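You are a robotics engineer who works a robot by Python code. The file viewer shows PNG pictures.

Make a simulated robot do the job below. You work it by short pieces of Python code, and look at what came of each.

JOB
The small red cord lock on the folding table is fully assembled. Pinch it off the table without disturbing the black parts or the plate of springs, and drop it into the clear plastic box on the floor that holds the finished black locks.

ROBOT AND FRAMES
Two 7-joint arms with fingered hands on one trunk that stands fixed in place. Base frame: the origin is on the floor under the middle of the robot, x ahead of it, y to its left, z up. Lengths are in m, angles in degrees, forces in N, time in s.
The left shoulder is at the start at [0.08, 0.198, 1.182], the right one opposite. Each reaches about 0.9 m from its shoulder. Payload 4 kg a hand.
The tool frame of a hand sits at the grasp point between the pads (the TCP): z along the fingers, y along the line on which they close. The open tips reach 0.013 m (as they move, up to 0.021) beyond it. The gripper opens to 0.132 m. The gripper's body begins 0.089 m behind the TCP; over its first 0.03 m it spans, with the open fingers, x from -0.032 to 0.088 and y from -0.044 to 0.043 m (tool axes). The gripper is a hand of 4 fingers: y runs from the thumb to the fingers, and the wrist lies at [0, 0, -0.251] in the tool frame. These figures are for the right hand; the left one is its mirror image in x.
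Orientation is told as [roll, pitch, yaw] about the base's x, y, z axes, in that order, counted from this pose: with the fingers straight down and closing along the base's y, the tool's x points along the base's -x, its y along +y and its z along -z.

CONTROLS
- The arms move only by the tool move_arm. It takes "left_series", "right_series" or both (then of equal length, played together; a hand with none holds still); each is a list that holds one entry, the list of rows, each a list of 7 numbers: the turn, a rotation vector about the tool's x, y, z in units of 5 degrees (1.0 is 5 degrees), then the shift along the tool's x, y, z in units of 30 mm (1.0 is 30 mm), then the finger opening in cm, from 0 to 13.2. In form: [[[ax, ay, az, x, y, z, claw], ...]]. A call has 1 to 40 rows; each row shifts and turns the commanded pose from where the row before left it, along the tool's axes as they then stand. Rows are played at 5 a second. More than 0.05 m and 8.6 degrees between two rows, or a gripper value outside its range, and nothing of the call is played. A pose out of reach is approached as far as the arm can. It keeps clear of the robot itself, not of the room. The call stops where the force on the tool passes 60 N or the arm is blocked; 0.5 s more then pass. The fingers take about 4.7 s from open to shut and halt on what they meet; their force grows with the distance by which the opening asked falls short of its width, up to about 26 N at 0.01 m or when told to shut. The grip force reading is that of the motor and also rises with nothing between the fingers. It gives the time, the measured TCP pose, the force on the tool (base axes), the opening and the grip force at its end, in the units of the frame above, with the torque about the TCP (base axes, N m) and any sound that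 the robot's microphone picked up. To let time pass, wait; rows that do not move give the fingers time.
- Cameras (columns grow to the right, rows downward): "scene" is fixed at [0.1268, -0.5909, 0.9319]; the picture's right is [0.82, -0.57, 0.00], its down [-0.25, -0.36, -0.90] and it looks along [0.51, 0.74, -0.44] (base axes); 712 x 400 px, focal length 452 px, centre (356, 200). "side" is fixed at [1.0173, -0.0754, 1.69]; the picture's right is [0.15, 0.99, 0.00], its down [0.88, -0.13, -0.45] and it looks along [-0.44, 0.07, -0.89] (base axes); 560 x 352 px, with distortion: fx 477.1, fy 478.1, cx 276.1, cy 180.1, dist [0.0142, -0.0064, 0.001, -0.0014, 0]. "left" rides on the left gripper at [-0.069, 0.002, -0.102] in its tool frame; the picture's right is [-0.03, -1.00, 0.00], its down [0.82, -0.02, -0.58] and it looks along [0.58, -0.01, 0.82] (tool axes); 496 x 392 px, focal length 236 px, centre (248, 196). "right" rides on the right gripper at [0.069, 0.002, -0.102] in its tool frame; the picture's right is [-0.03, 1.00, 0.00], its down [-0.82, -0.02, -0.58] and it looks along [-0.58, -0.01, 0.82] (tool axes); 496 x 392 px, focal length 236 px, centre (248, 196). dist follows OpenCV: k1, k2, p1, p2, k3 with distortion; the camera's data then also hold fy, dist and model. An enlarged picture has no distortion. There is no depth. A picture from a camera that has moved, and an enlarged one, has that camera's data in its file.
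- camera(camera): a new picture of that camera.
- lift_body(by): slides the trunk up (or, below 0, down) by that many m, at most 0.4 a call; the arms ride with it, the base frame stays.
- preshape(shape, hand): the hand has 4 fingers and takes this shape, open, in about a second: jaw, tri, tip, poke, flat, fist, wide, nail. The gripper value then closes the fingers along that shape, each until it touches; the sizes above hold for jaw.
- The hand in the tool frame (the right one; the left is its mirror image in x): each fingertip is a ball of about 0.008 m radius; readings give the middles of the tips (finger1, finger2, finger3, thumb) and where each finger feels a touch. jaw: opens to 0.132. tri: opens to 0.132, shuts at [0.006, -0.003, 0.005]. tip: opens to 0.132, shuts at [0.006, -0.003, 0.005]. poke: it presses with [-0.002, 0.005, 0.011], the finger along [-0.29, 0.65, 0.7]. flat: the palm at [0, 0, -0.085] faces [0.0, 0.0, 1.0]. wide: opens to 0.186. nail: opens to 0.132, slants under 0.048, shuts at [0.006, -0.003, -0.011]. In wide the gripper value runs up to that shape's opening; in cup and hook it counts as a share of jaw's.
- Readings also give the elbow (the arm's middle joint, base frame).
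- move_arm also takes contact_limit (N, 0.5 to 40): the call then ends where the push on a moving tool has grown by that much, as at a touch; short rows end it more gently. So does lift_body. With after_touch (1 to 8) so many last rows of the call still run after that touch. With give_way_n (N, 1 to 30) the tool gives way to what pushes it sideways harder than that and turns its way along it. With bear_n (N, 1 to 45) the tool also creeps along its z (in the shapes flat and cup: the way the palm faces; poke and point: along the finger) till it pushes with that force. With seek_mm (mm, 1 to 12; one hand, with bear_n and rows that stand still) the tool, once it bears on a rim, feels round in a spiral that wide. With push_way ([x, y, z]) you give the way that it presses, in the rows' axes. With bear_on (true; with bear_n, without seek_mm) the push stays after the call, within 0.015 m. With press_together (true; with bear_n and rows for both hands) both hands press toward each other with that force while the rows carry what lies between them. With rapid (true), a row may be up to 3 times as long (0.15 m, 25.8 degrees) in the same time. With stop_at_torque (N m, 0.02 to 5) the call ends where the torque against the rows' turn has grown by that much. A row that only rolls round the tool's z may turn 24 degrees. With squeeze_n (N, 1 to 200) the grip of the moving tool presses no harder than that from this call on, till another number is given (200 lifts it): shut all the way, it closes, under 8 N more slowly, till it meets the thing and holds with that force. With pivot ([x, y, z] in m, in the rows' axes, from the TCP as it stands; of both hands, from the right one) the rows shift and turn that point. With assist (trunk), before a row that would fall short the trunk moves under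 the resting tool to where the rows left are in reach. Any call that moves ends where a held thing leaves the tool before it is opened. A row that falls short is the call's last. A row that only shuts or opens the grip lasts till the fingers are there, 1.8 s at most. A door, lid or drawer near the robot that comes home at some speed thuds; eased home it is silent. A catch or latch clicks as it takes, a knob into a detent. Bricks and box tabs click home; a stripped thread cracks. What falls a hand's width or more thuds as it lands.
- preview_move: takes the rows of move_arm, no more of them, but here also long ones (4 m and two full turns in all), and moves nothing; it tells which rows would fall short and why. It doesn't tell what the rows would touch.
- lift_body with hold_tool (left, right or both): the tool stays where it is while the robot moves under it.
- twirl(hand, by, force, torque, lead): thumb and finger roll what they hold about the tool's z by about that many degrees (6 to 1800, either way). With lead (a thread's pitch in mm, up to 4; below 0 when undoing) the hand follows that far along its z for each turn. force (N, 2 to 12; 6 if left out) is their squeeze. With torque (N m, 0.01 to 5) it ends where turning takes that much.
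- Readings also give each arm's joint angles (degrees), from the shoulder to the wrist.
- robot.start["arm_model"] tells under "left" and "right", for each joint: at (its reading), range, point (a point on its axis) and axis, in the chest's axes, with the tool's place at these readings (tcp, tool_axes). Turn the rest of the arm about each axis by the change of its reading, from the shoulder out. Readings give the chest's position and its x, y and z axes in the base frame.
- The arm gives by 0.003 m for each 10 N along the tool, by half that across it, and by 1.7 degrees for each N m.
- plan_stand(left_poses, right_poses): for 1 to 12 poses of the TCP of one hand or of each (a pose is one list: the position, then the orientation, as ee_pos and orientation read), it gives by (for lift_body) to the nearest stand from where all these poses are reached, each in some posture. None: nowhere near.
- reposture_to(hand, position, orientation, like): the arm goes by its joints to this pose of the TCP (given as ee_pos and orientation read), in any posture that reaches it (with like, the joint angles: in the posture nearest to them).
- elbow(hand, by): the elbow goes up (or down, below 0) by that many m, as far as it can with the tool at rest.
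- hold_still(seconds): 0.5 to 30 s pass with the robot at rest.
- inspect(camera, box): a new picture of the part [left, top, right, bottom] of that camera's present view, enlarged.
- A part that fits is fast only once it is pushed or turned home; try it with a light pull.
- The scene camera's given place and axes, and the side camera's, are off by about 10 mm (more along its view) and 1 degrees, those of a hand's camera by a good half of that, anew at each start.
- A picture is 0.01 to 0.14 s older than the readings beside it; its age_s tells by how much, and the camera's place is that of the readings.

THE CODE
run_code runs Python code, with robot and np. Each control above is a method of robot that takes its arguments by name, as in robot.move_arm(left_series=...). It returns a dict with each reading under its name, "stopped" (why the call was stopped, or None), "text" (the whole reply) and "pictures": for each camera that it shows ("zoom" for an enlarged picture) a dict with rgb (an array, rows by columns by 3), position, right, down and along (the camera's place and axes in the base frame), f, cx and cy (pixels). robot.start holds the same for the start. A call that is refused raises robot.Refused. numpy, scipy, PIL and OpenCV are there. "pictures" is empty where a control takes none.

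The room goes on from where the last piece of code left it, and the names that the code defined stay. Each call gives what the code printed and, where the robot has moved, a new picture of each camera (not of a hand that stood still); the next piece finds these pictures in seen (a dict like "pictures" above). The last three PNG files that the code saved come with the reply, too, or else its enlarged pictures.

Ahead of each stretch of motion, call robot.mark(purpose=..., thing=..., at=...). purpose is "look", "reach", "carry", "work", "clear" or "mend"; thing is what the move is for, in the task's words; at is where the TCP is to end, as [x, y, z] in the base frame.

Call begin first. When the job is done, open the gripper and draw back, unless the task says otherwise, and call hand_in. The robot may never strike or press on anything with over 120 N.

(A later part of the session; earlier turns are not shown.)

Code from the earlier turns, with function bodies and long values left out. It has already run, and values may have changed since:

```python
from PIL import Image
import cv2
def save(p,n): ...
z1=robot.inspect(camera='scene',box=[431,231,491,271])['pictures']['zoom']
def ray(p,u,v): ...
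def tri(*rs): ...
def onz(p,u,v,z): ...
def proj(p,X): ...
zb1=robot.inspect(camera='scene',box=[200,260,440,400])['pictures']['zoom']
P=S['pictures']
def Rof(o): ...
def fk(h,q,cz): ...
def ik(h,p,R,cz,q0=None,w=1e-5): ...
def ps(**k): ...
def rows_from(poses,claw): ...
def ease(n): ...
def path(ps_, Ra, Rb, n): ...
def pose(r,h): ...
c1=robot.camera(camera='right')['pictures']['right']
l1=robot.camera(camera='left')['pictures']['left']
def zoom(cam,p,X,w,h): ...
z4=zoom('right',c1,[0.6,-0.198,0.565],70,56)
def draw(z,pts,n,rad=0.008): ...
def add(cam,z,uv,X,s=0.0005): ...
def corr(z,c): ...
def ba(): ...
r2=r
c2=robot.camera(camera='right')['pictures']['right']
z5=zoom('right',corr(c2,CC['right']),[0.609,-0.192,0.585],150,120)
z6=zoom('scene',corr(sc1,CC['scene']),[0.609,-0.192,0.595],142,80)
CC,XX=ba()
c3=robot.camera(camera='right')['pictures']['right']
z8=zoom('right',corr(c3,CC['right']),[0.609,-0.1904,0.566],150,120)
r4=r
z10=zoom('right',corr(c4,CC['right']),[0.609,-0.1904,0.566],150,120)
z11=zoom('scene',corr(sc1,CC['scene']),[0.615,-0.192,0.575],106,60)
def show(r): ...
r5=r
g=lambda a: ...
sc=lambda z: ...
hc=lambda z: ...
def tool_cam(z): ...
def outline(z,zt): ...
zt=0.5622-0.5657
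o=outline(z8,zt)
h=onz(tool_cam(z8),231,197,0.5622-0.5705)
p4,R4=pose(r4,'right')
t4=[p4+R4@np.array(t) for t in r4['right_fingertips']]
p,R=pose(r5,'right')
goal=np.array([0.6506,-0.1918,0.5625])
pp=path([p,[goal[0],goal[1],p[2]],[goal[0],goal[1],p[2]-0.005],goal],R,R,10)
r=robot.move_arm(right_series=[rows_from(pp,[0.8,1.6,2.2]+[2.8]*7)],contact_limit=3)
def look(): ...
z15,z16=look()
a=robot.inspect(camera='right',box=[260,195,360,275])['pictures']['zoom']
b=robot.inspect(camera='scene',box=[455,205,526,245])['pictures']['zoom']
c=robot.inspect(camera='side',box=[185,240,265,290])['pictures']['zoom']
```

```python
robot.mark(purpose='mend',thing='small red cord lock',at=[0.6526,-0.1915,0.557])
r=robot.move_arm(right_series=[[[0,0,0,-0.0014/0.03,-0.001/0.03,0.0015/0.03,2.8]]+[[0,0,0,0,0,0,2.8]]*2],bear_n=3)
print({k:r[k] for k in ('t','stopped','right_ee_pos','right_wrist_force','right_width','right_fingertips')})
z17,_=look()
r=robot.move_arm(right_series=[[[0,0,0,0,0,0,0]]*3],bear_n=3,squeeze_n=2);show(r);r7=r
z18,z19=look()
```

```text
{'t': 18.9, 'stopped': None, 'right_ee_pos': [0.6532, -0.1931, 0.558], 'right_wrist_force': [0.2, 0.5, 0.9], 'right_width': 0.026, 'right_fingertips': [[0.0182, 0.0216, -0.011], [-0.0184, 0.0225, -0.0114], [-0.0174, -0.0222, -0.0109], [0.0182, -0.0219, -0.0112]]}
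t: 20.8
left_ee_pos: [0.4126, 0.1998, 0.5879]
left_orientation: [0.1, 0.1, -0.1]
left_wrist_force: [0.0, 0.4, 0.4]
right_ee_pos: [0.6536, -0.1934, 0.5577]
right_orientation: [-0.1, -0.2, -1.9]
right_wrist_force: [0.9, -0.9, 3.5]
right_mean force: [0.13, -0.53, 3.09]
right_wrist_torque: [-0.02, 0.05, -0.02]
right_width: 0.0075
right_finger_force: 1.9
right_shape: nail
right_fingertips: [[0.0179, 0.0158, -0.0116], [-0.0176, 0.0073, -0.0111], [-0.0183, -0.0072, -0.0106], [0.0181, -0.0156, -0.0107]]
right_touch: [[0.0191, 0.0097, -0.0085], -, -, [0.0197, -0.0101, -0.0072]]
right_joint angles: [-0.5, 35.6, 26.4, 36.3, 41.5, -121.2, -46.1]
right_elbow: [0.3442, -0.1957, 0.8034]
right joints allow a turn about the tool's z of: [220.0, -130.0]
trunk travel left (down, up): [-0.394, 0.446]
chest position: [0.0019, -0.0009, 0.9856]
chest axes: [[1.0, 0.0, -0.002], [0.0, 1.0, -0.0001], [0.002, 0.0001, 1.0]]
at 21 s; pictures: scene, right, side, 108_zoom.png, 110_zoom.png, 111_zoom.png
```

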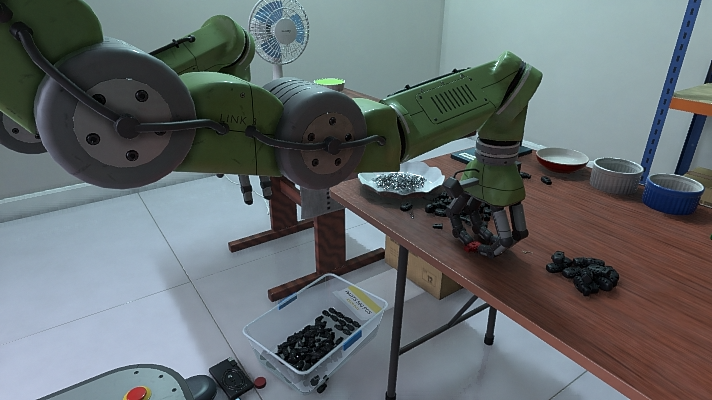

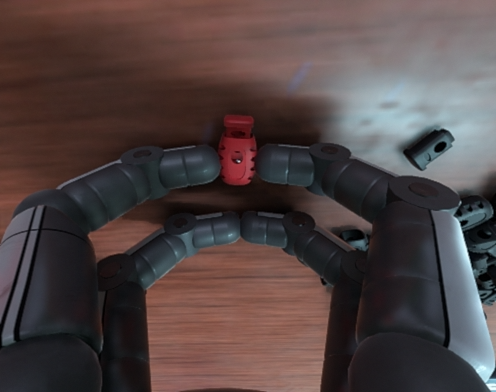

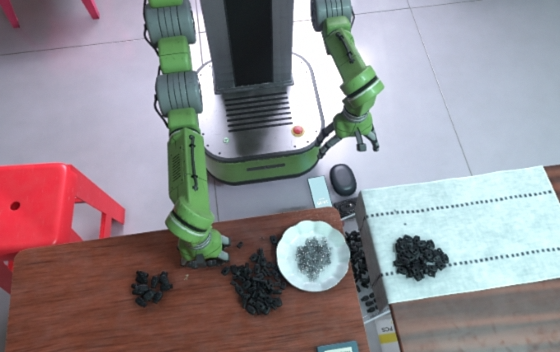

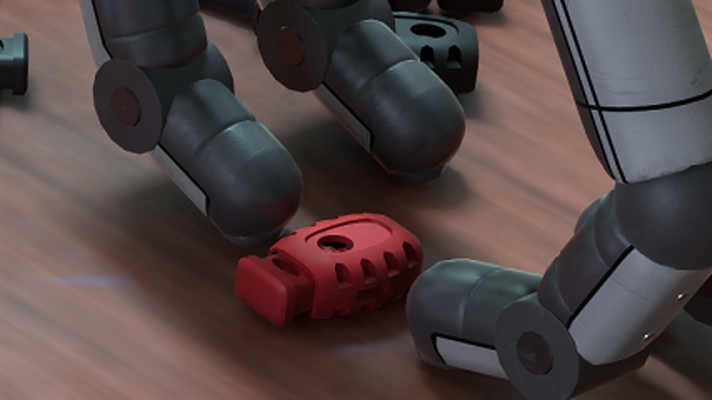

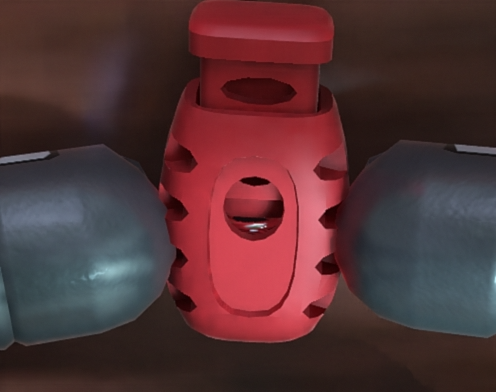

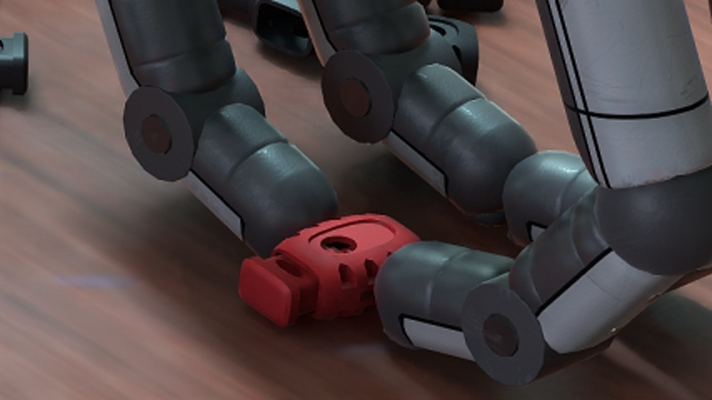

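```python
robot.mark(purpose='carry',thing='small red cord lock',at=[0.6536,-0.1934,0.566])
r=robot.move_arm(right_series=[[[0,0,0,0,0,-d/0.03,0] for d in (0.002,0.003,0.003)]]);show(r);r8=r
z20,z21=look()
```

```text
t: 21.7
left_ee_pos: [0.4126, 0.1998, 0.588]
left_orientation: [0.1, 0.1, -0.1]
left_wrist_force: [0.1, 0.9, 0.3]
right_ee_pos: [0.6518, -0.1924, 0.5637]
right_orientation: [-0.1, -0.2, -1.9]
right_wrist_force: [-1.1, 0.2, 0.5]
right_wrist_torque: [0.0, 0.02, -0.02]
right_width: 0.0073
right_finger_force: 2.2
right_shape: nail
right_fingertips: [[0.0179, 0.0158, -0.0116], [-0.0176, 0.0073, -0.0111], [-0.0183, -0.0072, -0.0106], [0.0188, -0.0151, -0.0108]]
right_touch: [[0.0177, 0.0085, -0.0108], -, -, [0.019, -0.0079, -0.0105]]
right_joint angles: [-0.5, 34.9, 28.0, 36.5, 42.5, -122.9, -45.1]
right_elbow: [0.3437, -0.1966, 0.8055]
right joints allow a turn about the tool's z of: [220.0, -130.0]
trunk travel left (down, up): [-0.394, 0.446]
chest position: [0.0022, -0.001, 0.9856]
chest axes: [[1.0, 0.0, -0.0023], [0.0, 1.0, 0.0], [0.0023, 0.0, 1.0]]
at 22 s; pictures: scene, right, side, 114_zoom.png, 115_zoom.png
```

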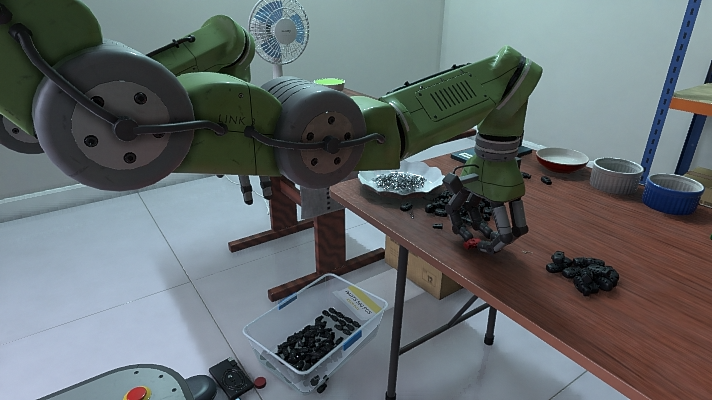

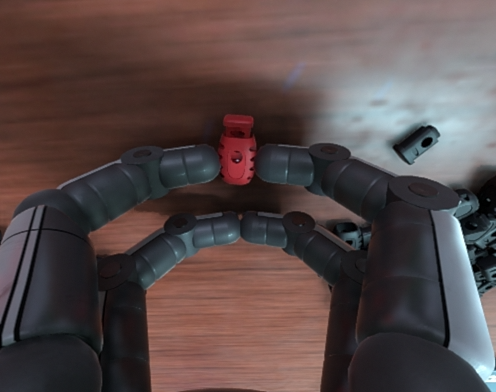

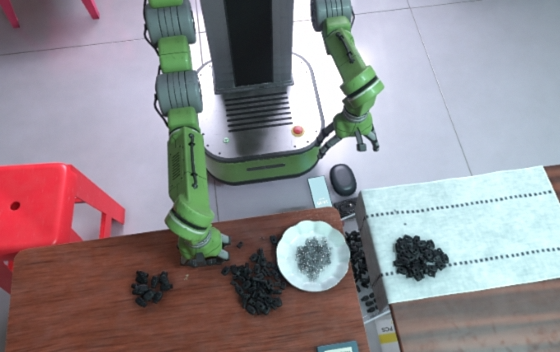

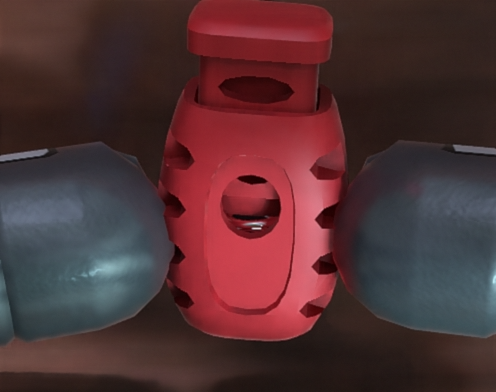

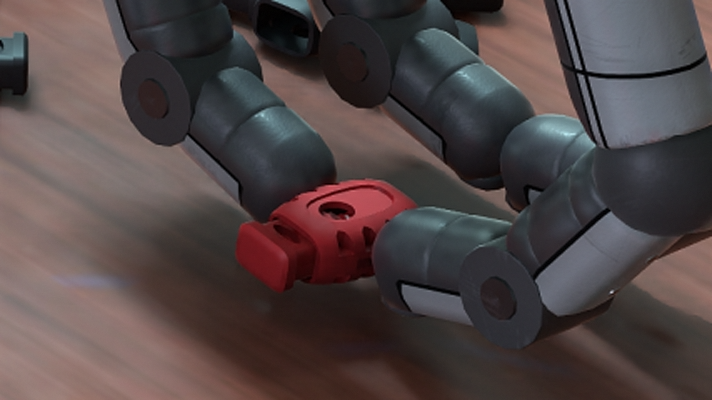

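```python
robot.mark(purpose='carry',thing='small red cord lock',at=[0.652,-0.1925,0.59])
r=robot.move_arm(right_series=[[[0,0,0,0,0,-d/0.03,0] for d in (0.002,0.003,0.004,0.004,0.004,0.004,0.003,0.002)]]);show(r);r9=r
z22,z23=look()
def shift(a,b,box):
    A=cv2.cvtColor(a['rgb'],cv2.COLOR_RGB2GRAY).astype(np.float32);B=cv2.cvtColor(b['rgb'],cv2.COLOR_RGB2GRAY).astype(np.float32)
    A-=cv2.GaussianBlur(A,(0,0),6);B-=cv2.GaussianBlur(B,(0,0),6)
    m=cv2.matchTemplate(B,A[box[1]:box[3],box[0]:box[2]],cv2.TM_CCOEFF_NORMED);_,s,_,l=cv2.minMaxLoc(m);return l[0]-box[0],l[1]-box[1],round(s,2)
print(shift(z18,z20,[180,140,330,330]),shift(z20,z22,[180,140,330,330]),shift(z20,z22,[180,20,340,120]))
```

```text
t: 23.8
left_ee_pos: [0.4127, 0.1998, 0.5879]
left_orientation: [0.1, 0.1, -0.1]
left_wrist_force: [-0.1, -0.4, 0.2]
right_ee_pos: [0.6531, -0.1928, 0.5892]
right_orientation: [-0.1, -0.2, -1.9]
right_wrist_force: [-0.1, 0.0, -1.1]
right_wrist_torque: [-0.02, 0.01, 0.03]
right_width: 0.0073
right_finger_force: 2.1
right_shape: nail
right_fingertips: [[0.0179, 0.0158, -0.0116], [-0.0176, 0.0073, -0.0111], [-0.0183, -0.0072, -0.0106], [0.0188, -0.0151, -0.0108]]
right_touch: [[0.0193, 0.0082, -0.0108], -, -, [0.0184, -0.0078, -0.0099]]
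right_joint angles: [-0.5, 34.8, 31.7, 35.6, 45.2, -127.4, -42.4]
right_elbow: [0.3434, -0.1976, 0.8141]
right joints allow a turn about the tool's z of: [220.0, -130.0]
trunk travel left (down, up): [-0.394, 0.446]
chest position: [0.0023, -0.001, 0.9856]
chest axes: [[1.0, 0.0, -0.0025], [0.0, 1.0, 0.0], [0.0025, 0.0, 1.0]]
(-3, -1, 0.84) (0, 0, 0.93) (0, 0, 0.67)
at 24 s; pictures: scene, right, side, 118_zoom.png, 119_zoom.png
```

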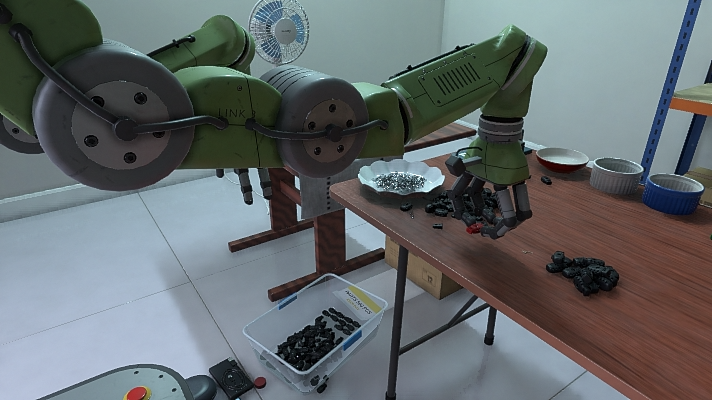

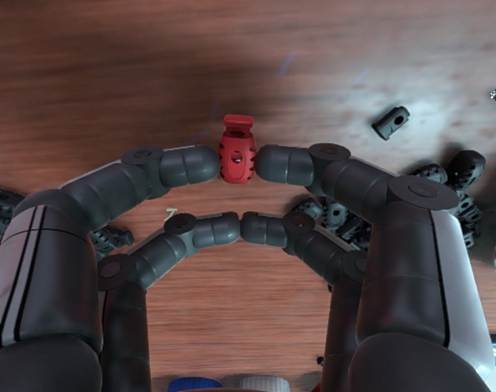

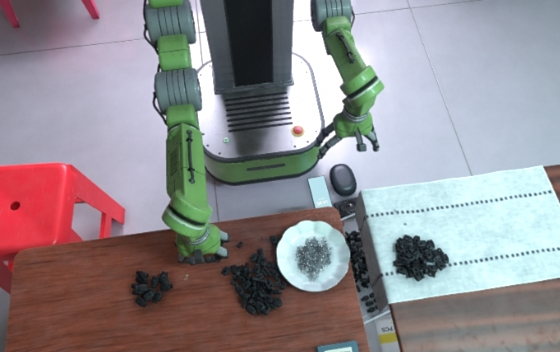

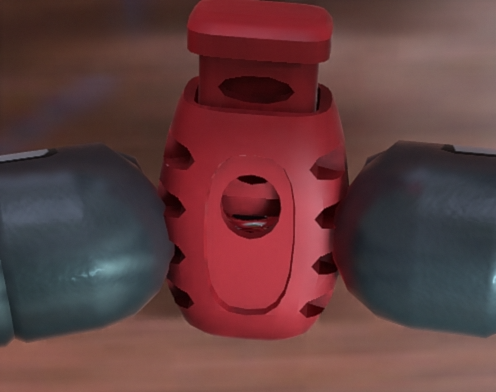

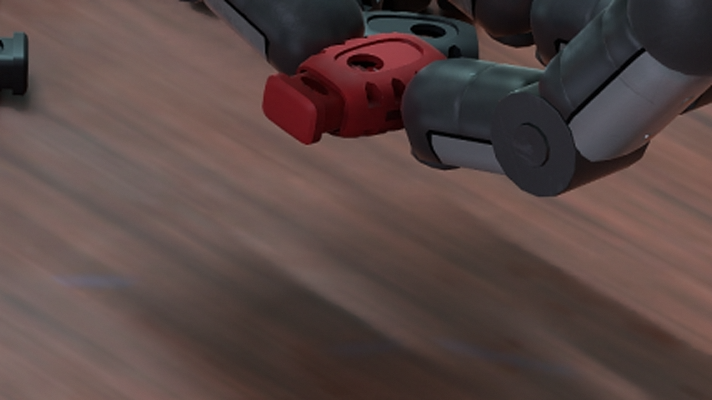

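```python
sdc=corr(P['side'],CC['side']);scc=sc(P['scene'])
for n,uv in dict(corner=(333,208),edge2=(200,222)).items(): print(n,onz(sdc,*uv,0.56))
print('t2',XX['t2'],tri(ray(sdc,543,167),ray(scc,221,121)))
o,d=ray(scc,302,219);print('cloth bottom',o+d*(0.21-o[1])/d[1])
print('leg foot',onz(hc(c1),292,156,0.0),'t2 foot',onz(hc(c1),461,133,0.04))
for uv in [(235,270),(315,305),(420,235),(355,165),(265,225),(320,245)]: print('pile',onz(sc(zb1),*uv,0.02))
for p_,o_ in [([0.54,0.25,0.08],[0,-20,30]),([0.55,0.23,0.085],[0,-20,30]),([0.55,0.23,0.09],[0,-25,30]),([0.545,0.225,0.09],[0,-22,30])]:
  for cz in (0.6,0.62,0.64):
    q,e=ik('right',np.array(p_),Rof(o_),cz);print(p_,o_,cz,q.round(0),round(e,4),fk('right',q,cz)[2][[3,5]].round(2).tolist(),(np.array(p_)+Rof(o_)@[0.088,0,-0.089]).round(3))
p,R=pose(r9,'right');pl,Rl=pose(r9,'left')
ang=35;a=np.radians(ang);pl2=np.array([0.08+0.333*np.cos(a),0.2+0.333*np.sin(a),pl[2]])
N=24
Lp=path([pl,[0.413,0.305,pl[2]],pl2],Rl,Rof([0,0,ang]),16);Lp+=[Lp[-1]]*(N-16)
Rd=Rof([0,-22,30]);G1=np.array([0.465,0.18,0.59])
Rp=path([p,[0.5,-0.19,0.625],[0.44,-0.1,0.61],G1],R,Rd,N)
rr,ll=rows_from(Rp,0),rows_from(Lp,13.2)
print(np.linalg.norm(np.array(rr)[:,3:6],axis=1).max()*0.03)
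q=r9['right_joint angles']
for pp_,RR in Rp[::3]:
    q,e=ik('right',pp_,RR,0.9856,q);print(pp_,q.round(0),round(e,4))
print(robot.preview_move(right_series=[rr+rows_from(path([G1,[0.545,0.225,0.09+0.38]],Rd,Rd,6),0)],left_series=[ll+[[0,0,0,0,0,0,13.2]]*6])['text'])
```

```text
corner [0.571  0.1332 0.56  ]
edge2 [ 0.5588 -0.2034  0.56  ]
t2 [0.5399 0.2098 0.572 ] (array([0.5429, 0.6971, 0.5693]), [np.float64(0.0011548243973962893), np.float64(0.001154824397396337)])
cloth bottom [0.5411 0.21   0.4627]
leg foot [0.6629 0.0245 0.    ] t2 foot [0.574 0.531 0.04 ]
pile [0.4876 0.2984 0.02  ]
pile [0.5296 0.2169 0.02  ]
pile [0.6583 0.2373 0.02  ]
pile [0.6575 0.3625 0.02  ]
pile [0.5386 0.3363 0.02  ]
pile [0.5704 0.2813 0.02  ]
[0.54, 0.25, 0.08] [0, -20, 30] 0.6 [-46.  39.  14.  28.  14. -73. -51.] 0.0 [[0.26, -0.01, 0.4], [0.47, 0.21, 0.32]] [0.442 0.193 0.134]
[0.54, 0.25, 0.08] [0, -20, 30] 0.62 [-46.  43.   8.  26.  12. -68. -52.] 0.0 [[0.27, -0.0, 0.42], [0.47, 0.21, 0.32]] [0.442 0.193 0.134]
[0.54, 0.25, 0.08] [0, -20, 30] 0.64 [-46.  52.  -4.  21.   9. -60. -54.] 0.0001 [[0.28, 0.01, 0.45], [0.47, 0.21, 0.32]] [0.442 0.193 0.134]
[0.55, 0.23, 0.085] [0, -20, 30] 0.6 [-44.  34.  19.  31.  16. -76. -53.] 0.0 [[0.26, -0.02, 0.39], [0.48, 0.19, 0.32]] [0.452 0.173 0.139]
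[0.55, 0.23, 0.085] [0, -20, 30] 0.62 [-44.  38.  14.  28.  14. -71. -54.] 0.0 [[0.26, -0.02, 0.41], [0.48, 0.19, 0.32]] [0.452 0.173 0.139]
[0.55, 0.23, 0.085] [0, -20, 30] 0.64 [-44.  43.   7.  25.  12. -65. -56.] 0.0 [[0.27, -0.01, 0.44], [0.48, 0.19, 0.32]] [0.452 0.173 0.139]
[0.55, 0.23, 0.09] [0, -25, 30] 0.6 [-45.  26.  25.  35.  13. -73. -53.] 0.0 [[0.24, -0.04, 0.37], [0.46, 0.18, 0.32]] [0.448 0.171 0.133]
[0.55, 0.23, 0.09] [0, -25, 30] 0.62 [-45.  29.  21.  33.  12. -69. -54.] 0.0 [[0.25, -0.03, 0.39], [0.46, 0.18, 0.32]] [0.448 0.171 0.133]
[0.55, 0.23, 0.09] [0, -25, 30] 0.64 [-45.  32.  16.  30.  10. -64. -55.] 0.0 [[0.25, -0.03, 0.41], [0.46, 0.18, 0.32]] [0.448 0.171 0.133]
[0.545, 0.225, 0.09] [0, -22, 30] 0.6 [-44.  28.  25.  34.  16. -77. -52.] 0.0 [[0.25, -0.03, 0.38], [0.46, 0.18, 0.32]] [0.445 0.168 0.14 ]
[0.545, 0.225, 0.09] [0, -22, 30] 0.62 [-44.  30.  21.  32.  14. -73. -54.] 0.0 [[0.25, -0.03, 0.4], [0.46, 0.18, 0.32]] [0.445 0.168 0.14 ]
[0.545, 0.225, 0.09] [0, -22, 30] 0.64 [-44.  33.  16.  30.  12. -68. -55.] 0.0 [[0.25, -0.03, 0.42], [0.46, 0.18, 0.32]] [0.445 0.168 0.14 ]
0.03194815675445962
[ 0.6531 -0.1928  0.5892] [  -0.   35.   31.   35.   45. -127.  -43.] 0.0
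[ 0.6339 -0.1919  0.5935] [  -0.   27.   38.   40.   48. -131.  -41.] 0.0
[ 0.5881 -0.1847  0.6024] [  -1.   10.   51.   50.   54. -139.  -39.] 0.0
[ 0.5355 -0.1607  0.6094] [  -4.   -7.   61.   63.   58. -143.  -37.] 0.0
[ 0.4923 -0.1104  0.6105] [ -11.  -18.   63.   76.   57. -141.  -37.] 0.0
[ 0.4671 -0.032   0.606 ] [ -23.  -21.   60.   82.   51. -135.  -37.] 0.0
[0.4595 0.0623 0.5988] [ -36.  -14.   54.   79.   42. -126.  -36.] 0.0
[0.4622 0.145  0.5925] [ -45.   -3.   48.   71.   34. -118.  -36.] 0.0
[0.465 0.18  0.59 ] [ -47.    2.   45.   67.   31. -114.  -36.] 0.0
every row is in reach
left fingertips at the last pose, as now bent (base frame): [[0.324, 0.462, 0.583], [0.294, 0.441, 0.583], [0.379, 0.32, 0.584], [0.409, 0.341, 0.584]]
right fingertips at the last pose, as now bent (base frame): [[0.518, 0.227, 0.474], [0.551, 0.237, 0.487], [0.558, 0.225, 0.487], [0.533, 0.201, 0.473]]
at 24 s; pictures: scene, side
```

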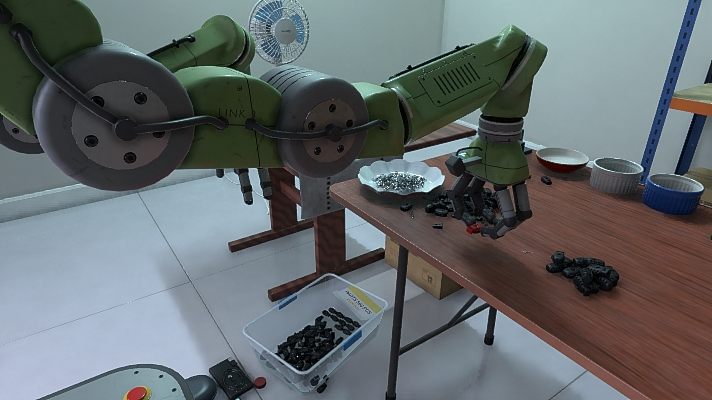

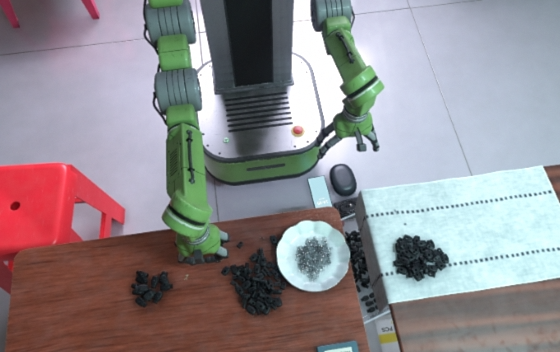

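```python
robot.mark(purpose='carry',thing='small red cord lock',at=[0.545,0.235,0.09])
r=robot.move_arm(right_series=[rr],left_series=[ll]);show(r);r10=r
z24=robot.inspect(camera='right',box=[186,115,286,195])['pictures']['zoom']
print(shift(z22,z24,[180,140,330,330]))
```

```text
t: 25.3
left_ee_pos: [0.4128, 0.2081, 0.5869]
left_orientation: [0.0, 0.3, 1.2]
left_wrist_force: [-0.2, 0.1, 0.4]
right_ee_pos: [0.6455, -0.1924, 0.5908]
right_orientation: [0.0, -0.6, -1.2]
right_wrist_force: [0.5, 0.3, -0.6]
right_wrist_torque: [-0.01, 0.01, 0.04]
right_width: 0.0071
right_finger_force: 1.9
right_shape: nail
right_fingertips: [[0.0182, 0.0152, -0.0096], [-0.0176, 0.0073, -0.0111], [-0.0183, -0.0072, -0.0106], [0.0182, -0.014, -0.0107]]
right_touch: [[0.019, 0.0088, -0.0096], -, -, [0.0198, -0.008, -0.0111]]
right_joint angles: [-0.5, 30.8, 37.1, 35.9, 46.5, -129.2, -41.8]
right_elbow: [0.3355, -0.1967, 0.8093]
left joints allow a turn about the tool's z of: [330.0, -30.0]
right joints allow a turn about the tool's z of: [220.0, -140.0]
trunk travel left (down, up): [-0.391, 0.449]
chest position: [0.0021, 0.0002, 0.9815]
chest axes: [[1.0, 0.0, -0.0028], [0.0, 1.0, 0.0], [0.0028, 0.0, 1.0]]
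stops so far: 1
stopped in row 4 (left hand): the arm was blocked (arm near the robot's body); the commanded pose is now the measured one
(12, -1, 0.6)
at 25 s; pictures: scene, right, left, side, 124_zoom.png
```

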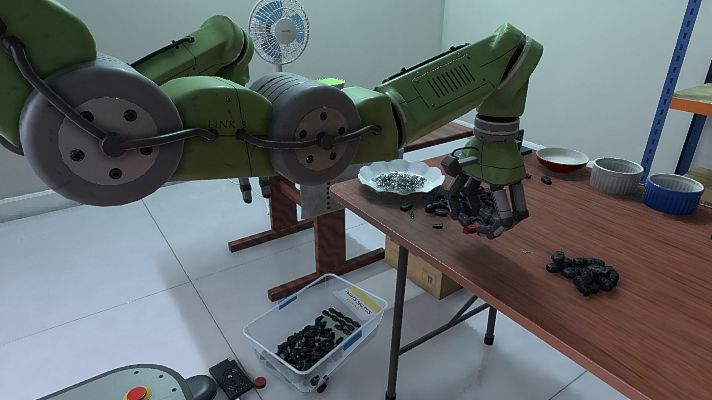

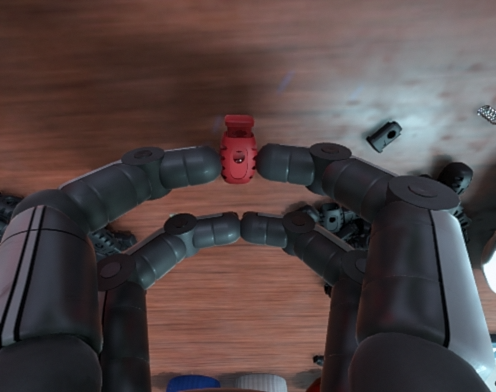

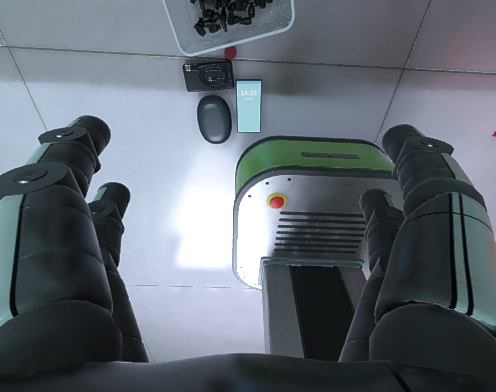

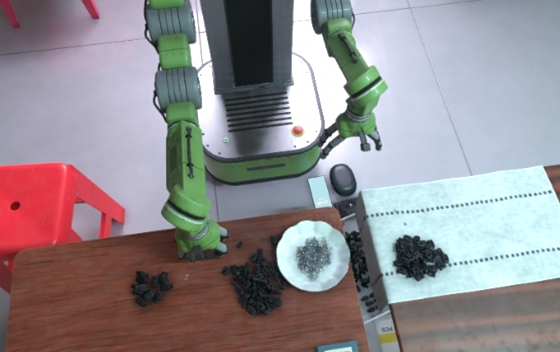

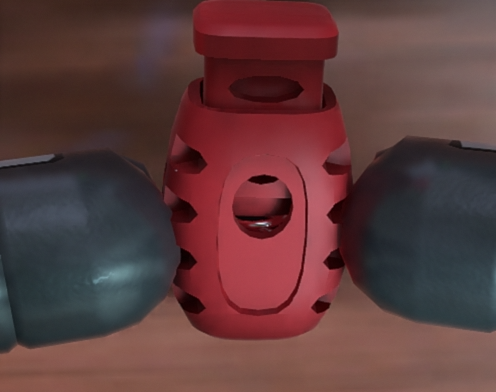

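```python
print(r10['text'])
pl,Rl=pose(r10,'left');q0=r10['left_joint angles']
print(fk('left',q0,0.9815)[2])
q=q0
for pp_,RR in Lp[:17:2]:
    q,e=ik('left',pp_,RR,0.9815,q);print(pp_,q.round(0),round(e,4),fk('left',q,0.9815)[2][2])
for tgt,yaw in [([0.40,0.42,0.588],0),([0.40,0.42,0.588],20),([0.40,0.42,0.588],35),([0.40,0.42,0.55],20),([0.41,0.40,0.56],15)]:
    q,e=ik('left',np.array(tgt),Rof([0,0,yaw]),0.9815,q0);print(tgt,yaw,q.round(0),fk('left',q,0.9815)[2][2])
    print(robot.preview_move(left_series=[rows_from(path([pl,tgt],Rl,Rof([0,0,yaw]),12),13.2)])['text'].split('\n')[0])
a=robot.inspect(camera='side',box=[200,0,420,160])
```

```text
t: 25.3
left_ee_pos: [0.4128, 0.2081, 0.5869]
left_orientation: [0.0, 0.3, 1.2]
left_wrist_force: [-0.2, 0.1, 0.4]
left_wrist_torque: [0.01, 0.01, -0.02]
left_width: 0.1318
left_finger_force: 0.0
left_shape: jaw
left_fingertips: [[-0.0176, 0.0735, 0.0054], [0.0181, 0.0743, 0.0047], [0.0176, -0.074, 0.0052], [-0.0183, -0.074, 0.005]]
left_joint angles: [1.8, -40.6, 85.5, 66.9, 58.8, -146.2, 148.1]
left_elbow: [0.1157, 0.199, 0.7618]
right_ee_pos: [0.6455, -0.1924, 0.5908]
right_orientation: [0.0, -0.6, -1.2]
right_wrist_force: [0.5, 0.3, -0.6]
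right_wrist_torque: [-0.01, 0.01, 0.04]
right_width: 0.0071
right_finger_force: 1.9
right_shape: nail
right_fingertips: [[0.0182, 0.0152, -0.0096], [-0.0176, 0.0073, -0.0111], [-0.0183, -0.0072, -0.0106], [0.0182, -0.014, -0.0107]]
right_touch: [[0.019, 0.0088, -0.0096], -, -, [0.0198, -0.008, -0.0111]]
right_joint angles: [-0.5, 30.8, 37.1, 35.9, 46.5, -129.2, -41.8]
right_elbow: [0.3355, -0.1967, 0.8093]
left joints allow a turn about the tool's z of: [330.0, -30.0]
right joints allow a turn about the tool's z of: [220.0, -140.0]
trunk travel left (down, up): [-0.391, 0.449]
chest position: [0.0021, 0.0002, 0.9815]
chest axes: [[1.0, 0.0, -0.0028], [0.0, 1.0, 0.0], [0.0028, 0.0, 1.0]]
stops so far: 1
stopped in row 4 (left hand): the arm was blocked (arm near the robot's body); the commanded pose is now the measured one
[[ 0.0807  0.1984  1.0818]
 [ 0.0808  0.1984  0.9817]
 [-0.0284  0.195   0.8541]
 [ 0.1158  0.1996  0.7607]
 [ 0.2198  0.2028  0.7636]
 [ 0.4122  0.2088  0.8409]
 [ 0.4122  0.2087  0.7709]]
[0.4127 0.1998 0.5879] [   0.  -40.   85.   67.   58. -146.  148.] 0.0 [-0.0278  0.1981  0.8536]
[0.4126 0.2088 0.5879] [   2.  -40.   85.   67.   58. -146.  148.] 0.0 [-0.0277  0.1952  0.8535]
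[0.4113 0.2322 0.5879] [   6.  -40.   85.   67.   58. -146.  148.] 0.0 [-0.0271  0.1875  0.8535]
[0.4068 0.2644 0.5879] [  11.  -40.   85.   67.   58. -146.  148.] 0.0 [-0.0253  0.177   0.8533]
[0.3979 0.3002 0.5879] [  18.  -40.   85.   67.   58. -146.  148.] 0.0 [-0.0221  0.1654  0.8531]
[0.3848 0.3347 0.5879] [  24.  -40.   85.   67.   58. -146.  148.] 0.0 [-0.0177  0.1542  0.8531]
[0.3701 0.3637 0.5879] [  30.  -40.   85.   67.   58. -146.  148.] 0.0 [-0.0129  0.1448  0.8531]
[0.3578 0.3836 0.5879] [  34.  -40.   85.   67.   58. -146.  148.] 0.0 [-0.009   0.1383  0.8532]
[0.3528 0.391  0.5879] [  35.  -40.   85.   67.   58. -146.  148.] 0.0 [-0.0073  0.1359  0.8531]
[0.4, 0.42, 0.588] 0 [  35.  -21.   73.   62.   62. -150.  117.] [0.0317 0.1642 0.8248]
every row is in reach
[0.4, 0.42, 0.588] 20 [  35.  -23.   77.   58.   59. -147.  135.] [0.0277 0.1614 0.8267]
every row is in reach
[0.4, 0.42, 0.588] 35 [  35.  -24.   79.   56.   57. -145.  148.] [0.0251 0.1596 0.8281]
every row is in reach
[0.4, 0.42, 0.55] 20 [  35.  -22.   70.   60.   53. -139.  128.] [0.0303 0.1632 0.8254]
every row is in reach
[0.41, 0.4, 0.56] 15 [  31.  -22.   71.   61.   55. -141.  128.] [0.0264 0.165  0.8264]
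every row is in reach
at 25 s; pictures: scene, side, 131_zoom.png
```

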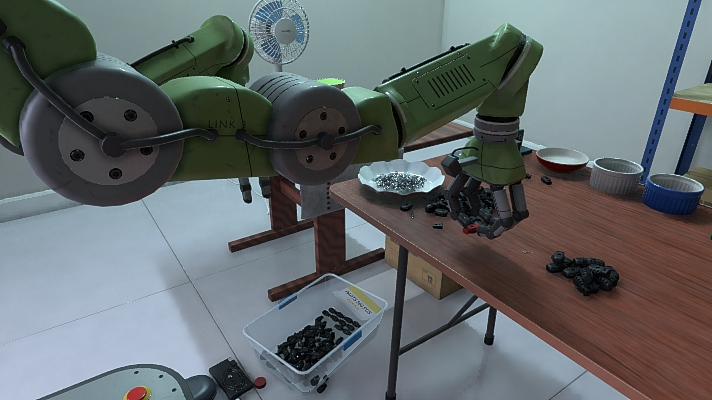

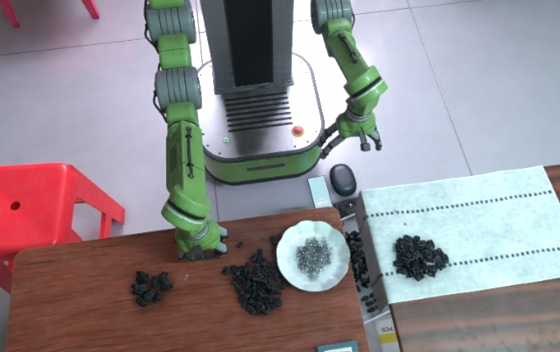

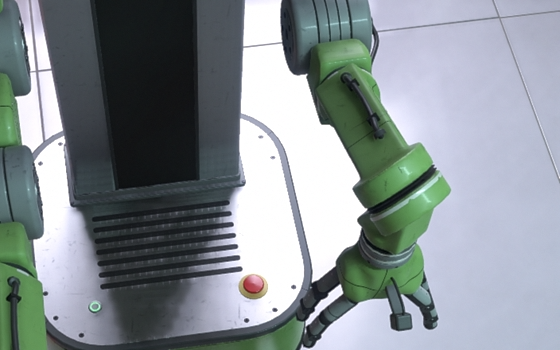

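```python
lc=corr(l1,CC['left'])
print(onz(lc,263,259,0.27),onz(lc,365,262,0.27),onz(sdc,293,86,0.27),onz(sdc,214,95,0.27))
def gap(q,cz,xf,yh):
    pts=fk('left',q,cz)[2];a=np.radians(q[0]);u=np.array([np.cos(a),np.sin(a)]);v=np.array([-np.sin(a),np.cos(a)])
    d=[]
    for s in np.linspace(-0.06,0.06,7):
        c=pts[2][:2]+s*u-0.05*v;d.append(np.hypot(max(c[0]-xf,0),max(c[1]-yh,0)))
    c=pts[2][:2]
    return round(min(d),3),round(np.hypot(max(c[0]-xf,0),max(c[1]-yh,0)),3)
for ctrl,yaw in [([pl,[0.5,0.22,0.587],[0.48,0.36,0.587],[0.425,0.43,0.587]],25),([pl,[0.5,0.22,0.587],[0.48,0.33,0.587],[0.43,0.39,0.587]],25)]:
    Lp=path(ctrl,Rl,Rof([0,0,yaw]),16);q=q0
    for pp_,RR in Lp[::2]:
        q,e=ik('left',pp_,RR,0.9815,q);print(pp_,q.round(0),fk('left',q,0.9815)[2][2],[gap(q,0.9815,xf,0.12) for xf in (-0.06,0.0,0.05)])
```

```text
[-0.0378  0.1492  0.27  ] [-0.0425 -0.1319  0.27  ] [-0.0362  0.1395  0.27  ] [-0.0388 -0.1482  0.27  ]
[0.4128 0.2081 0.5869] [   2.  -40.   85.   66.   59. -146.  148.] [-0.0271  0.1953  0.8531] [(np.float64(0.024), np.float64(0.082)), (np.float64(0.024), np.float64(0.075)), (np.float64(0.024), np.float64(0.075))]
[0.4235 0.2103 0.5869] [   2.  -37.   84.   64.   58. -146.  149.] [-0.0203  0.1949  0.8477] [(np.float64(0.023), np.float64(0.085)), (np.float64(0.023), np.float64(0.075)), (np.float64(0.023), np.float64(0.075))]
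[0.4461 0.2223 0.5869] [   4.  -30.   82.   59.   58. -145.  149.] [-0.004   0.1929  0.8369] [(np.float64(0.019), np.float64(0.092)), (np.float64(0.019), np.float64(0.073)), (np.float64(0.019), np.float64(0.073))]
[0.4657 0.2516 0.587 ] [   8.  -24.   80.   55.   57. -144.  148.] [0.0136 0.1891 0.8281] [(np.float64(0.024), np.float64(0.101)), (np.float64(0.011), np.float64(0.07)), (np.float64(0.011), np.float64(0.069))]
[0.4722 0.2973 0.587 ] [  14.  -19.   77.   53.   57. -144.  146.] [0.0272 0.1848 0.8231] [(np.float64(0.041), np.float64(0.109)), (np.float64(0.002), np.float64(0.07)), (np.float64(0.002), np.float64(0.065))]
[0.4644 0.3488 0.587 ] [  21.  -17.   75.   52.   57. -144.  143.] [0.0361 0.1808 0.8208] [(np.float64(0.058), np.float64(0.114)), (np.float64(0.0), np.float64(0.071)), (np.float64(0.0), np.float64(0.061))]
[0.4479 0.3928 0.587 ] [  28.  -16.   74.   52.   57. -144.  140.] [0.0412 0.1774 0.8199] [(np.float64(0.072), np.float64(0.116)), (np.float64(0.012), np.float64(0.071)), (np.float64(0.0), np.float64(0.057))]
[0.4319 0.4206 0.587 ] [  32.  -15.   74.   52.   57. -144.  139.] [0.0432 0.1745 0.8198] [(np.float64(0.079), np.float64(0.117)), (np.float64(0.019), np.float64(0.07)), (np.float64(0.0), np.float64(0.055))]
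[0.425 0.43  0.587] [  34.  -16.   74.   52.   57. -144.  138.] [0.0435 0.1732 0.8199] [(np.float64(0.082), np.float64(0.116)), (np.float64(0.022), np.float64(0.069)), (np.float64(0.0), np.float64(0.053))]
[0.4128 0.2081 0.5869] [   2.  -40.   85.   66.   59. -146.  148.] [-0.0271  0.1953  0.8531] [(np.float64(0.024), np.float64(0.082)), (np.float64(0.024), np.float64(0.075)), (np.float64(0.024), np.float64(0.075))]
[0.4235 0.2102 0.5869] [   2.  -37.   84.   64.   58. -146.  149.] [-0.0203  0.1949  0.8477] [(np.float64(0.023), np.float64(0.085)), (np.float64(0.023), np.float64(0.075)), (np.float64(0.023), np.float64(0.075))]
[0.4461 0.2203 0.5869] [   3.  -31.   83.   59.   58. -145.  149.] [-0.0042  0.1933  0.837 ] [(np.float64(0.02), np.float64(0.092)), (np.float64(0.02), np.float64(0.073)), (np.float64(0.02), np.float64(0.073))]
[0.4658 0.2442 0.587 ] [   7.  -24.   80.   55.   57. -144.  149.] [0.0126 0.1903 0.8284] [(np.float64(0.023), np.float64(0.101)), (np.float64(0.014), np.float64(0.071)), (np.float64(0.014), np.float64(0.07))]
[0.4729 0.281  0.587 ] [  12.  -20.   78.   53.   57. -144.  148.] [0.0238 0.1864 0.8242] [(np.float64(0.036), np.float64(0.107)), (np.float64(0.005), np.float64(0.07)), (np.float64(0.005), np.float64(0.066))]
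[0.466  0.3227 0.587 ] [  18.  -19.   77.   52.   57. -144.  146.] [0.0287 0.1816 0.8229] [(np.float64(0.047), np.float64(0.108)), (np.float64(0.0), np.float64(0.068)), (np.float64(0.0), np.float64(0.062))]
[0.4509 0.3588 0.587 ] [  23.  -19.   77.   53.   57. -144.  145.] [0.0298 0.1762 0.8233] [(np.float64(0.055), np.float64(0.106)), (np.float64(0.0), np.float64(0.064)), (np.float64(0.0), np.float64(0.056))]
[0.4363 0.382  0.587 ] [  27.  -20.   77.   54.   57. -144.  144.] [0.0291 0.1716 0.8242] [(np.float64(0.059), np.float64(0.103)), (np.float64(0.0), np.float64(0.059)), (np.float64(0.0), np.float64(0.052))]
[0.43  0.39  0.587] [  29.  -21.   77.   54.   57. -144.  143.] [0.0286 0.1697 0.8247] [(np.float64(0.06), np.float64(0.102)), (np.float64(0.0), np.float64(0.057)), (np.float64(0.0), np.float64(0.05))]
at 25 s; pictures: none, as the robot has not moved
```

```python
def gap2(q,cz):
    pts=fk('left',q,cz)[2];a=np.radians(q[0]);u=np.array([np.cos(a),np.sin(a)]);v=np.array([-np.sin(a),np.cos(a)])
    return round(float(min(np.hypot(max(c[0]+0.04,0),max(c[1]-0.143,0)) for c in [pts[2][:2]+s*u-w*v for s in np.linspace(-0.055,0.055,23) for w in (0.04,0.02,0)])),4)
from scipy.interpolate import CubicSpline
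W=np.array([pl,[0.455,0.206,0.597],[0.493,0.225,0.606],[0.497,0.29,0.61],[0.465,0.38,0.605],[0.41,0.46,0.595]])
s=np.r_[0,np.cumsum(np.linalg.norm(np.diff(W,axis=0),axis=1))];cs=CubicSpline(s/s[-1],W,bc_type='natural')
pts=cs(ease(16));Lp=[(pl,Rl)]+[(x,Rof([0,0,0.9*np.degrees(np.arctan2(x[1]-0.2,x[0]-0.08))])) for x in pts[1:]]
q=q0
for pp_,RR in Lp:
    q,e=ik('left',pp_,RR,0.9815,q);print(pp_,q.round(0),gap2(q,0.9815))
ll=rows_from(Lp,13.2)
print(robot.preview_move(left_series=[ll])['text'])
```

```text
[0.4128 0.2081 0.5869] [   2.  -40.   85.   66.   59. -146.  148.] 0.0107
[0.4165 0.2075 0.5878] [   2.  -39.   85.   66.   58. -146.  148.] 0.0111
[0.427  0.2061 0.5903] [   1.  -36.   84.   64.   59. -146.  148.] 0.012
[0.4435 0.2051 0.5943] [   1.  -32.   84.   60.   59. -147.  149.] 0.0128
[0.4656 0.2083 0.5994] [   1.  -25.   82.   55.   59. -147.  149.] 0.0122
[0.4887 0.2203 0.6049] [   3.  -18.   80.   51.   59. -147.  149.] 0.0183
[0.5007 0.2444 0.6086] [   6.  -14.   78.   48.   59. -147.  148.] 0.0305
[0.4994 0.2774 0.61  ] [  11.  -13.   78.   47.   59. -147.  148.] 0.0373
[0.492  0.3113 0.6096] [  15.  -13.   78.   47.   59. -147.  148.] 0.0391
[0.4822 0.3422 0.6082] [  20.  -13.   77.   48.   59. -147.  147.] 0.0414
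[0.4702 0.37   0.606 ] [  24.  -13.   77.   48.   59. -146.  146.] 0.0403
[0.4564 0.3948 0.6034] [  28.  -13.   77.   49.   59. -146.  146.] 0.0394
[0.4423 0.4164 0.6008] [  31.  -14.   76.   49.   58. -146.  145.] 0.0397
[0.4294 0.4343 0.5985] [  34.  -14.   76.   50.   58. -145.  145.] 0.0413
[0.4191 0.4481 0.5966] [  36.  -14.   76.   50.   58. -145.  144.] 0.0434
[0.4124 0.4569 0.5954] [  38.  -14.   75.   50.   58. -145.  144.] 0.045
[0.41  0.46  0.595] [  38.  -14.   75.   50.   58. -145.  144.] 0.0456
every row is in reach
left fingertips at the last pose, as now bent (base frame): [[0.382, 0.531, 0.591], [0.352, 0.51, 0.591], [0.435, 0.388, 0.591], [0.465, 0.409, 0.591]]
at 25 s; pictures: scene, side
```

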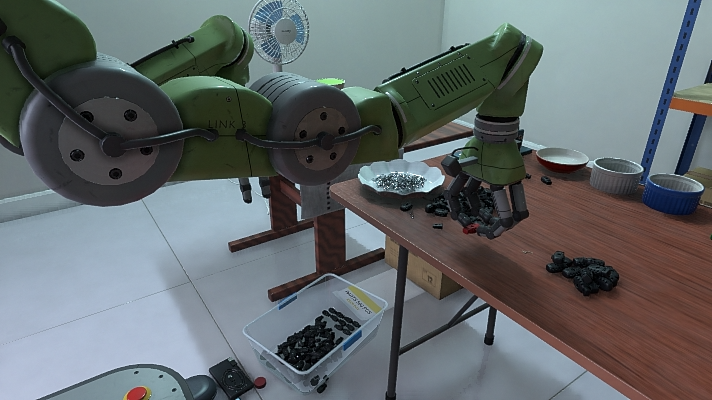

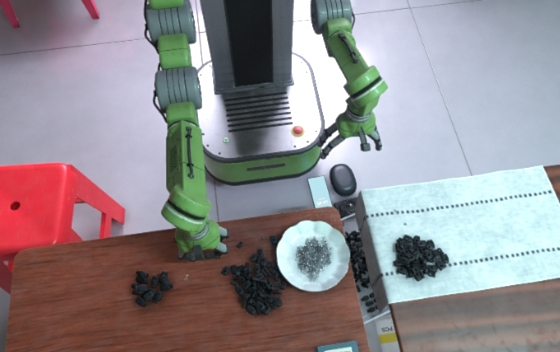

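```python
robot.mark(purpose='clear',thing='left hand, out of the way to the clear plastic box',at=[0.41,0.46,0.595])
r=robot.move_arm(left_series=[ll]);print(r['text']);r11=r
z25=robot.inspect(camera='right',box=[186,115,286,195])['pictures']['zoom']
print(shift(z24,z25,[180,140,330,330]))
```

```text
t: 28.9
left_ee_pos: [0.4094, 0.4593, 0.5951]
left_orientation: [-0.4, 0.0, 34.5]
left_wrist_force: [-0.3, -0.2, 0.4]
left_wrist_torque: [0.03, 0.01, 0.0]
left_width: 0.1318
left_finger_force: 0.0
left_shape: jaw
left_fingertips: [[-0.0176, 0.0735, 0.0054], [0.0181, 0.0743, 0.0047], [0.0176, -0.074, 0.0052], [-0.0183, -0.074, 0.005]]
left_joint angles: [38.8, -16.8, 82.2, 43.4, 54.2, -139.8, 139.6]
left_elbow: [0.1713, 0.2699, 0.7837]
right_ee_pos: [0.6452, -0.1924, 0.5925]
right_orientation: [-0.1, -0.7, -1.2]
right_wrist_force: [-0.4, -0.6, 0.1]
right_wrist_torque: [-0.01, 0.01, -0.02]
right_width: 0.0071
right_finger_force: 2.3
right_shape: nail
right_fingertips: [[0.0183, 0.015, -0.0109], [-0.0176, 0.0073, -0.0111], [-0.0183, -0.0072, -0.0106], [0.0186, -0.0147, -0.0105]]
right_touch: [[0.0189, 0.008, -0.0106], -, -, [0.0193, -0.0081, -0.0104]]
right_joint angles: [-0.5, 30.8, 37.0, 35.9, 46.4, -129.2, -41.7]
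right_elbow: [0.3355, -0.1967, 0.8093]
left joints allow a turn about the tool's z of: [330.0, -40.0]
trunk travel left (down, up): [-0.391, 0.449]
chest position: [0.0024, 0.0018, 0.9818]
chest axes: [[1.0, 0.0, -0.0026], [0.0, 1.0, -0.0007], [0.0026, 0.0007, 1.0]]
stops so far: 1
(-8, 1, 0.74)
at 29 s; pictures: scene, left, side, 136_zoom.png
```

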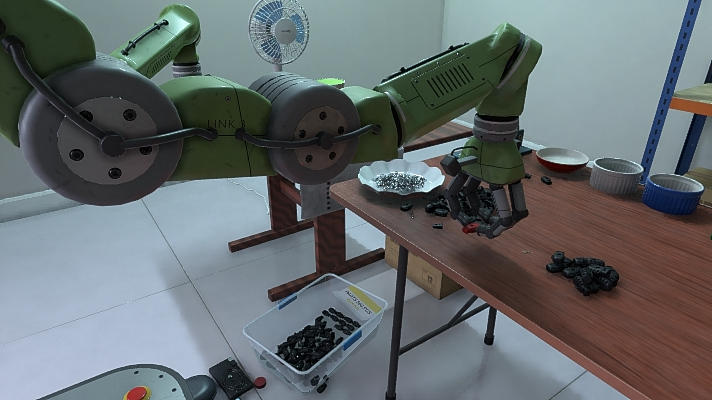

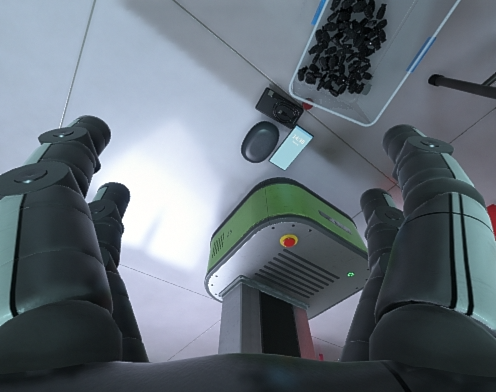

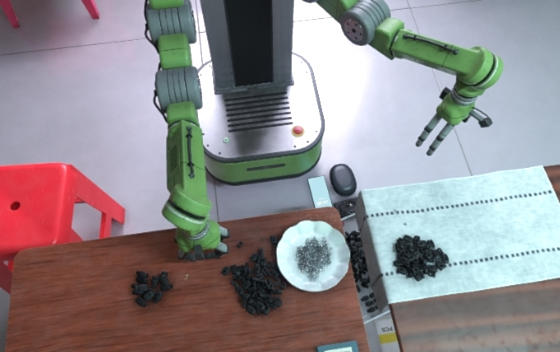

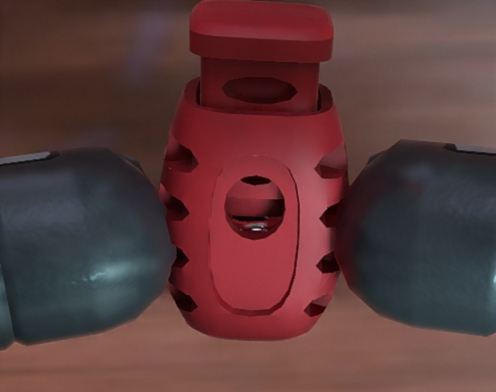

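```python
p,R=pose(r11,'right')
Rp=path([p,[0.51,-0.19,0.62],[0.46,-0.1,0.61],G1],R,Rd,24);rr=rows_from(Rp,0)
t=robot.preview_move(right_series=[rr])['text'];print(t)
if t.startswith('every row'):
    robot.mark(purpose='carry',thing='small red cord lock',at=G1.tolist())
    r=robot.move_arm(right_series=[rr]);show(r);r12=r
    z26=robot.inspect(camera='right',box=[186,115,286,195])['pictures']['zoom']
    print(shift(z25,z26,[180,140,330,330]))
    print(ps(right_poses=[[0.545,0.235,0.09,0,-22,30]]))
```

```text
every row is in reach
right fingertips at the last pose, as now bent (base frame): [[0.44, 0.182, 0.593], [0.473, 0.192, 0.607], [0.48, 0.18, 0.607], [0.455, 0.156, 0.593]]
t: 34.6
left_ee_pos: [0.4092, 0.4602, 0.5959]
left_orientation: [-0.4, 0.0, 34.5]
left_wrist_force: [0.3, -0.4, -0.1]
right_ee_pos: [0.4667, 0.1795, 0.5884]
right_orientation: [0.4, -21.9, 29.7]
right_wrist_force: [0.1, 0.4, -0.3]
right_wrist_torque: [-0.01, 0.0, -0.03]
right_width: 0.0071
right_finger_force: 2.2
right_shape: nail
right_fingertips: [[0.0183, 0.015, -0.0109], [-0.0176, 0.0073, -0.0111], [-0.0183, -0.0072, -0.0106], [0.0186, -0.0147, -0.0105]]
right_touch: [[0.0188, 0.0077, -0.0114], -, -, [0.0191, -0.0085, -0.0114]]
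right_joint angles: [-47.2, -0.2, 51.9, 61.9, 30.9, -113.0, -36.8]
right_elbow: [0.1825, -0.0852, 0.7368]
right joints allow a turn about the tool's z of: [210.0, -140.0]
trunk travel left (down, up): [-0.391, 0.449]
chest position: [0.001, 0.0009, 0.9778]
chest axes: [[1.0, 0.0, -0.0017], [0.0, 1.0, -0.0015], [0.0017, 0.0015, 1.0]]
stops so far: 1
(-1, 0, 0.82)
by: None
at 35 s; pictures: scene, right, side, 140_zoom.png
```

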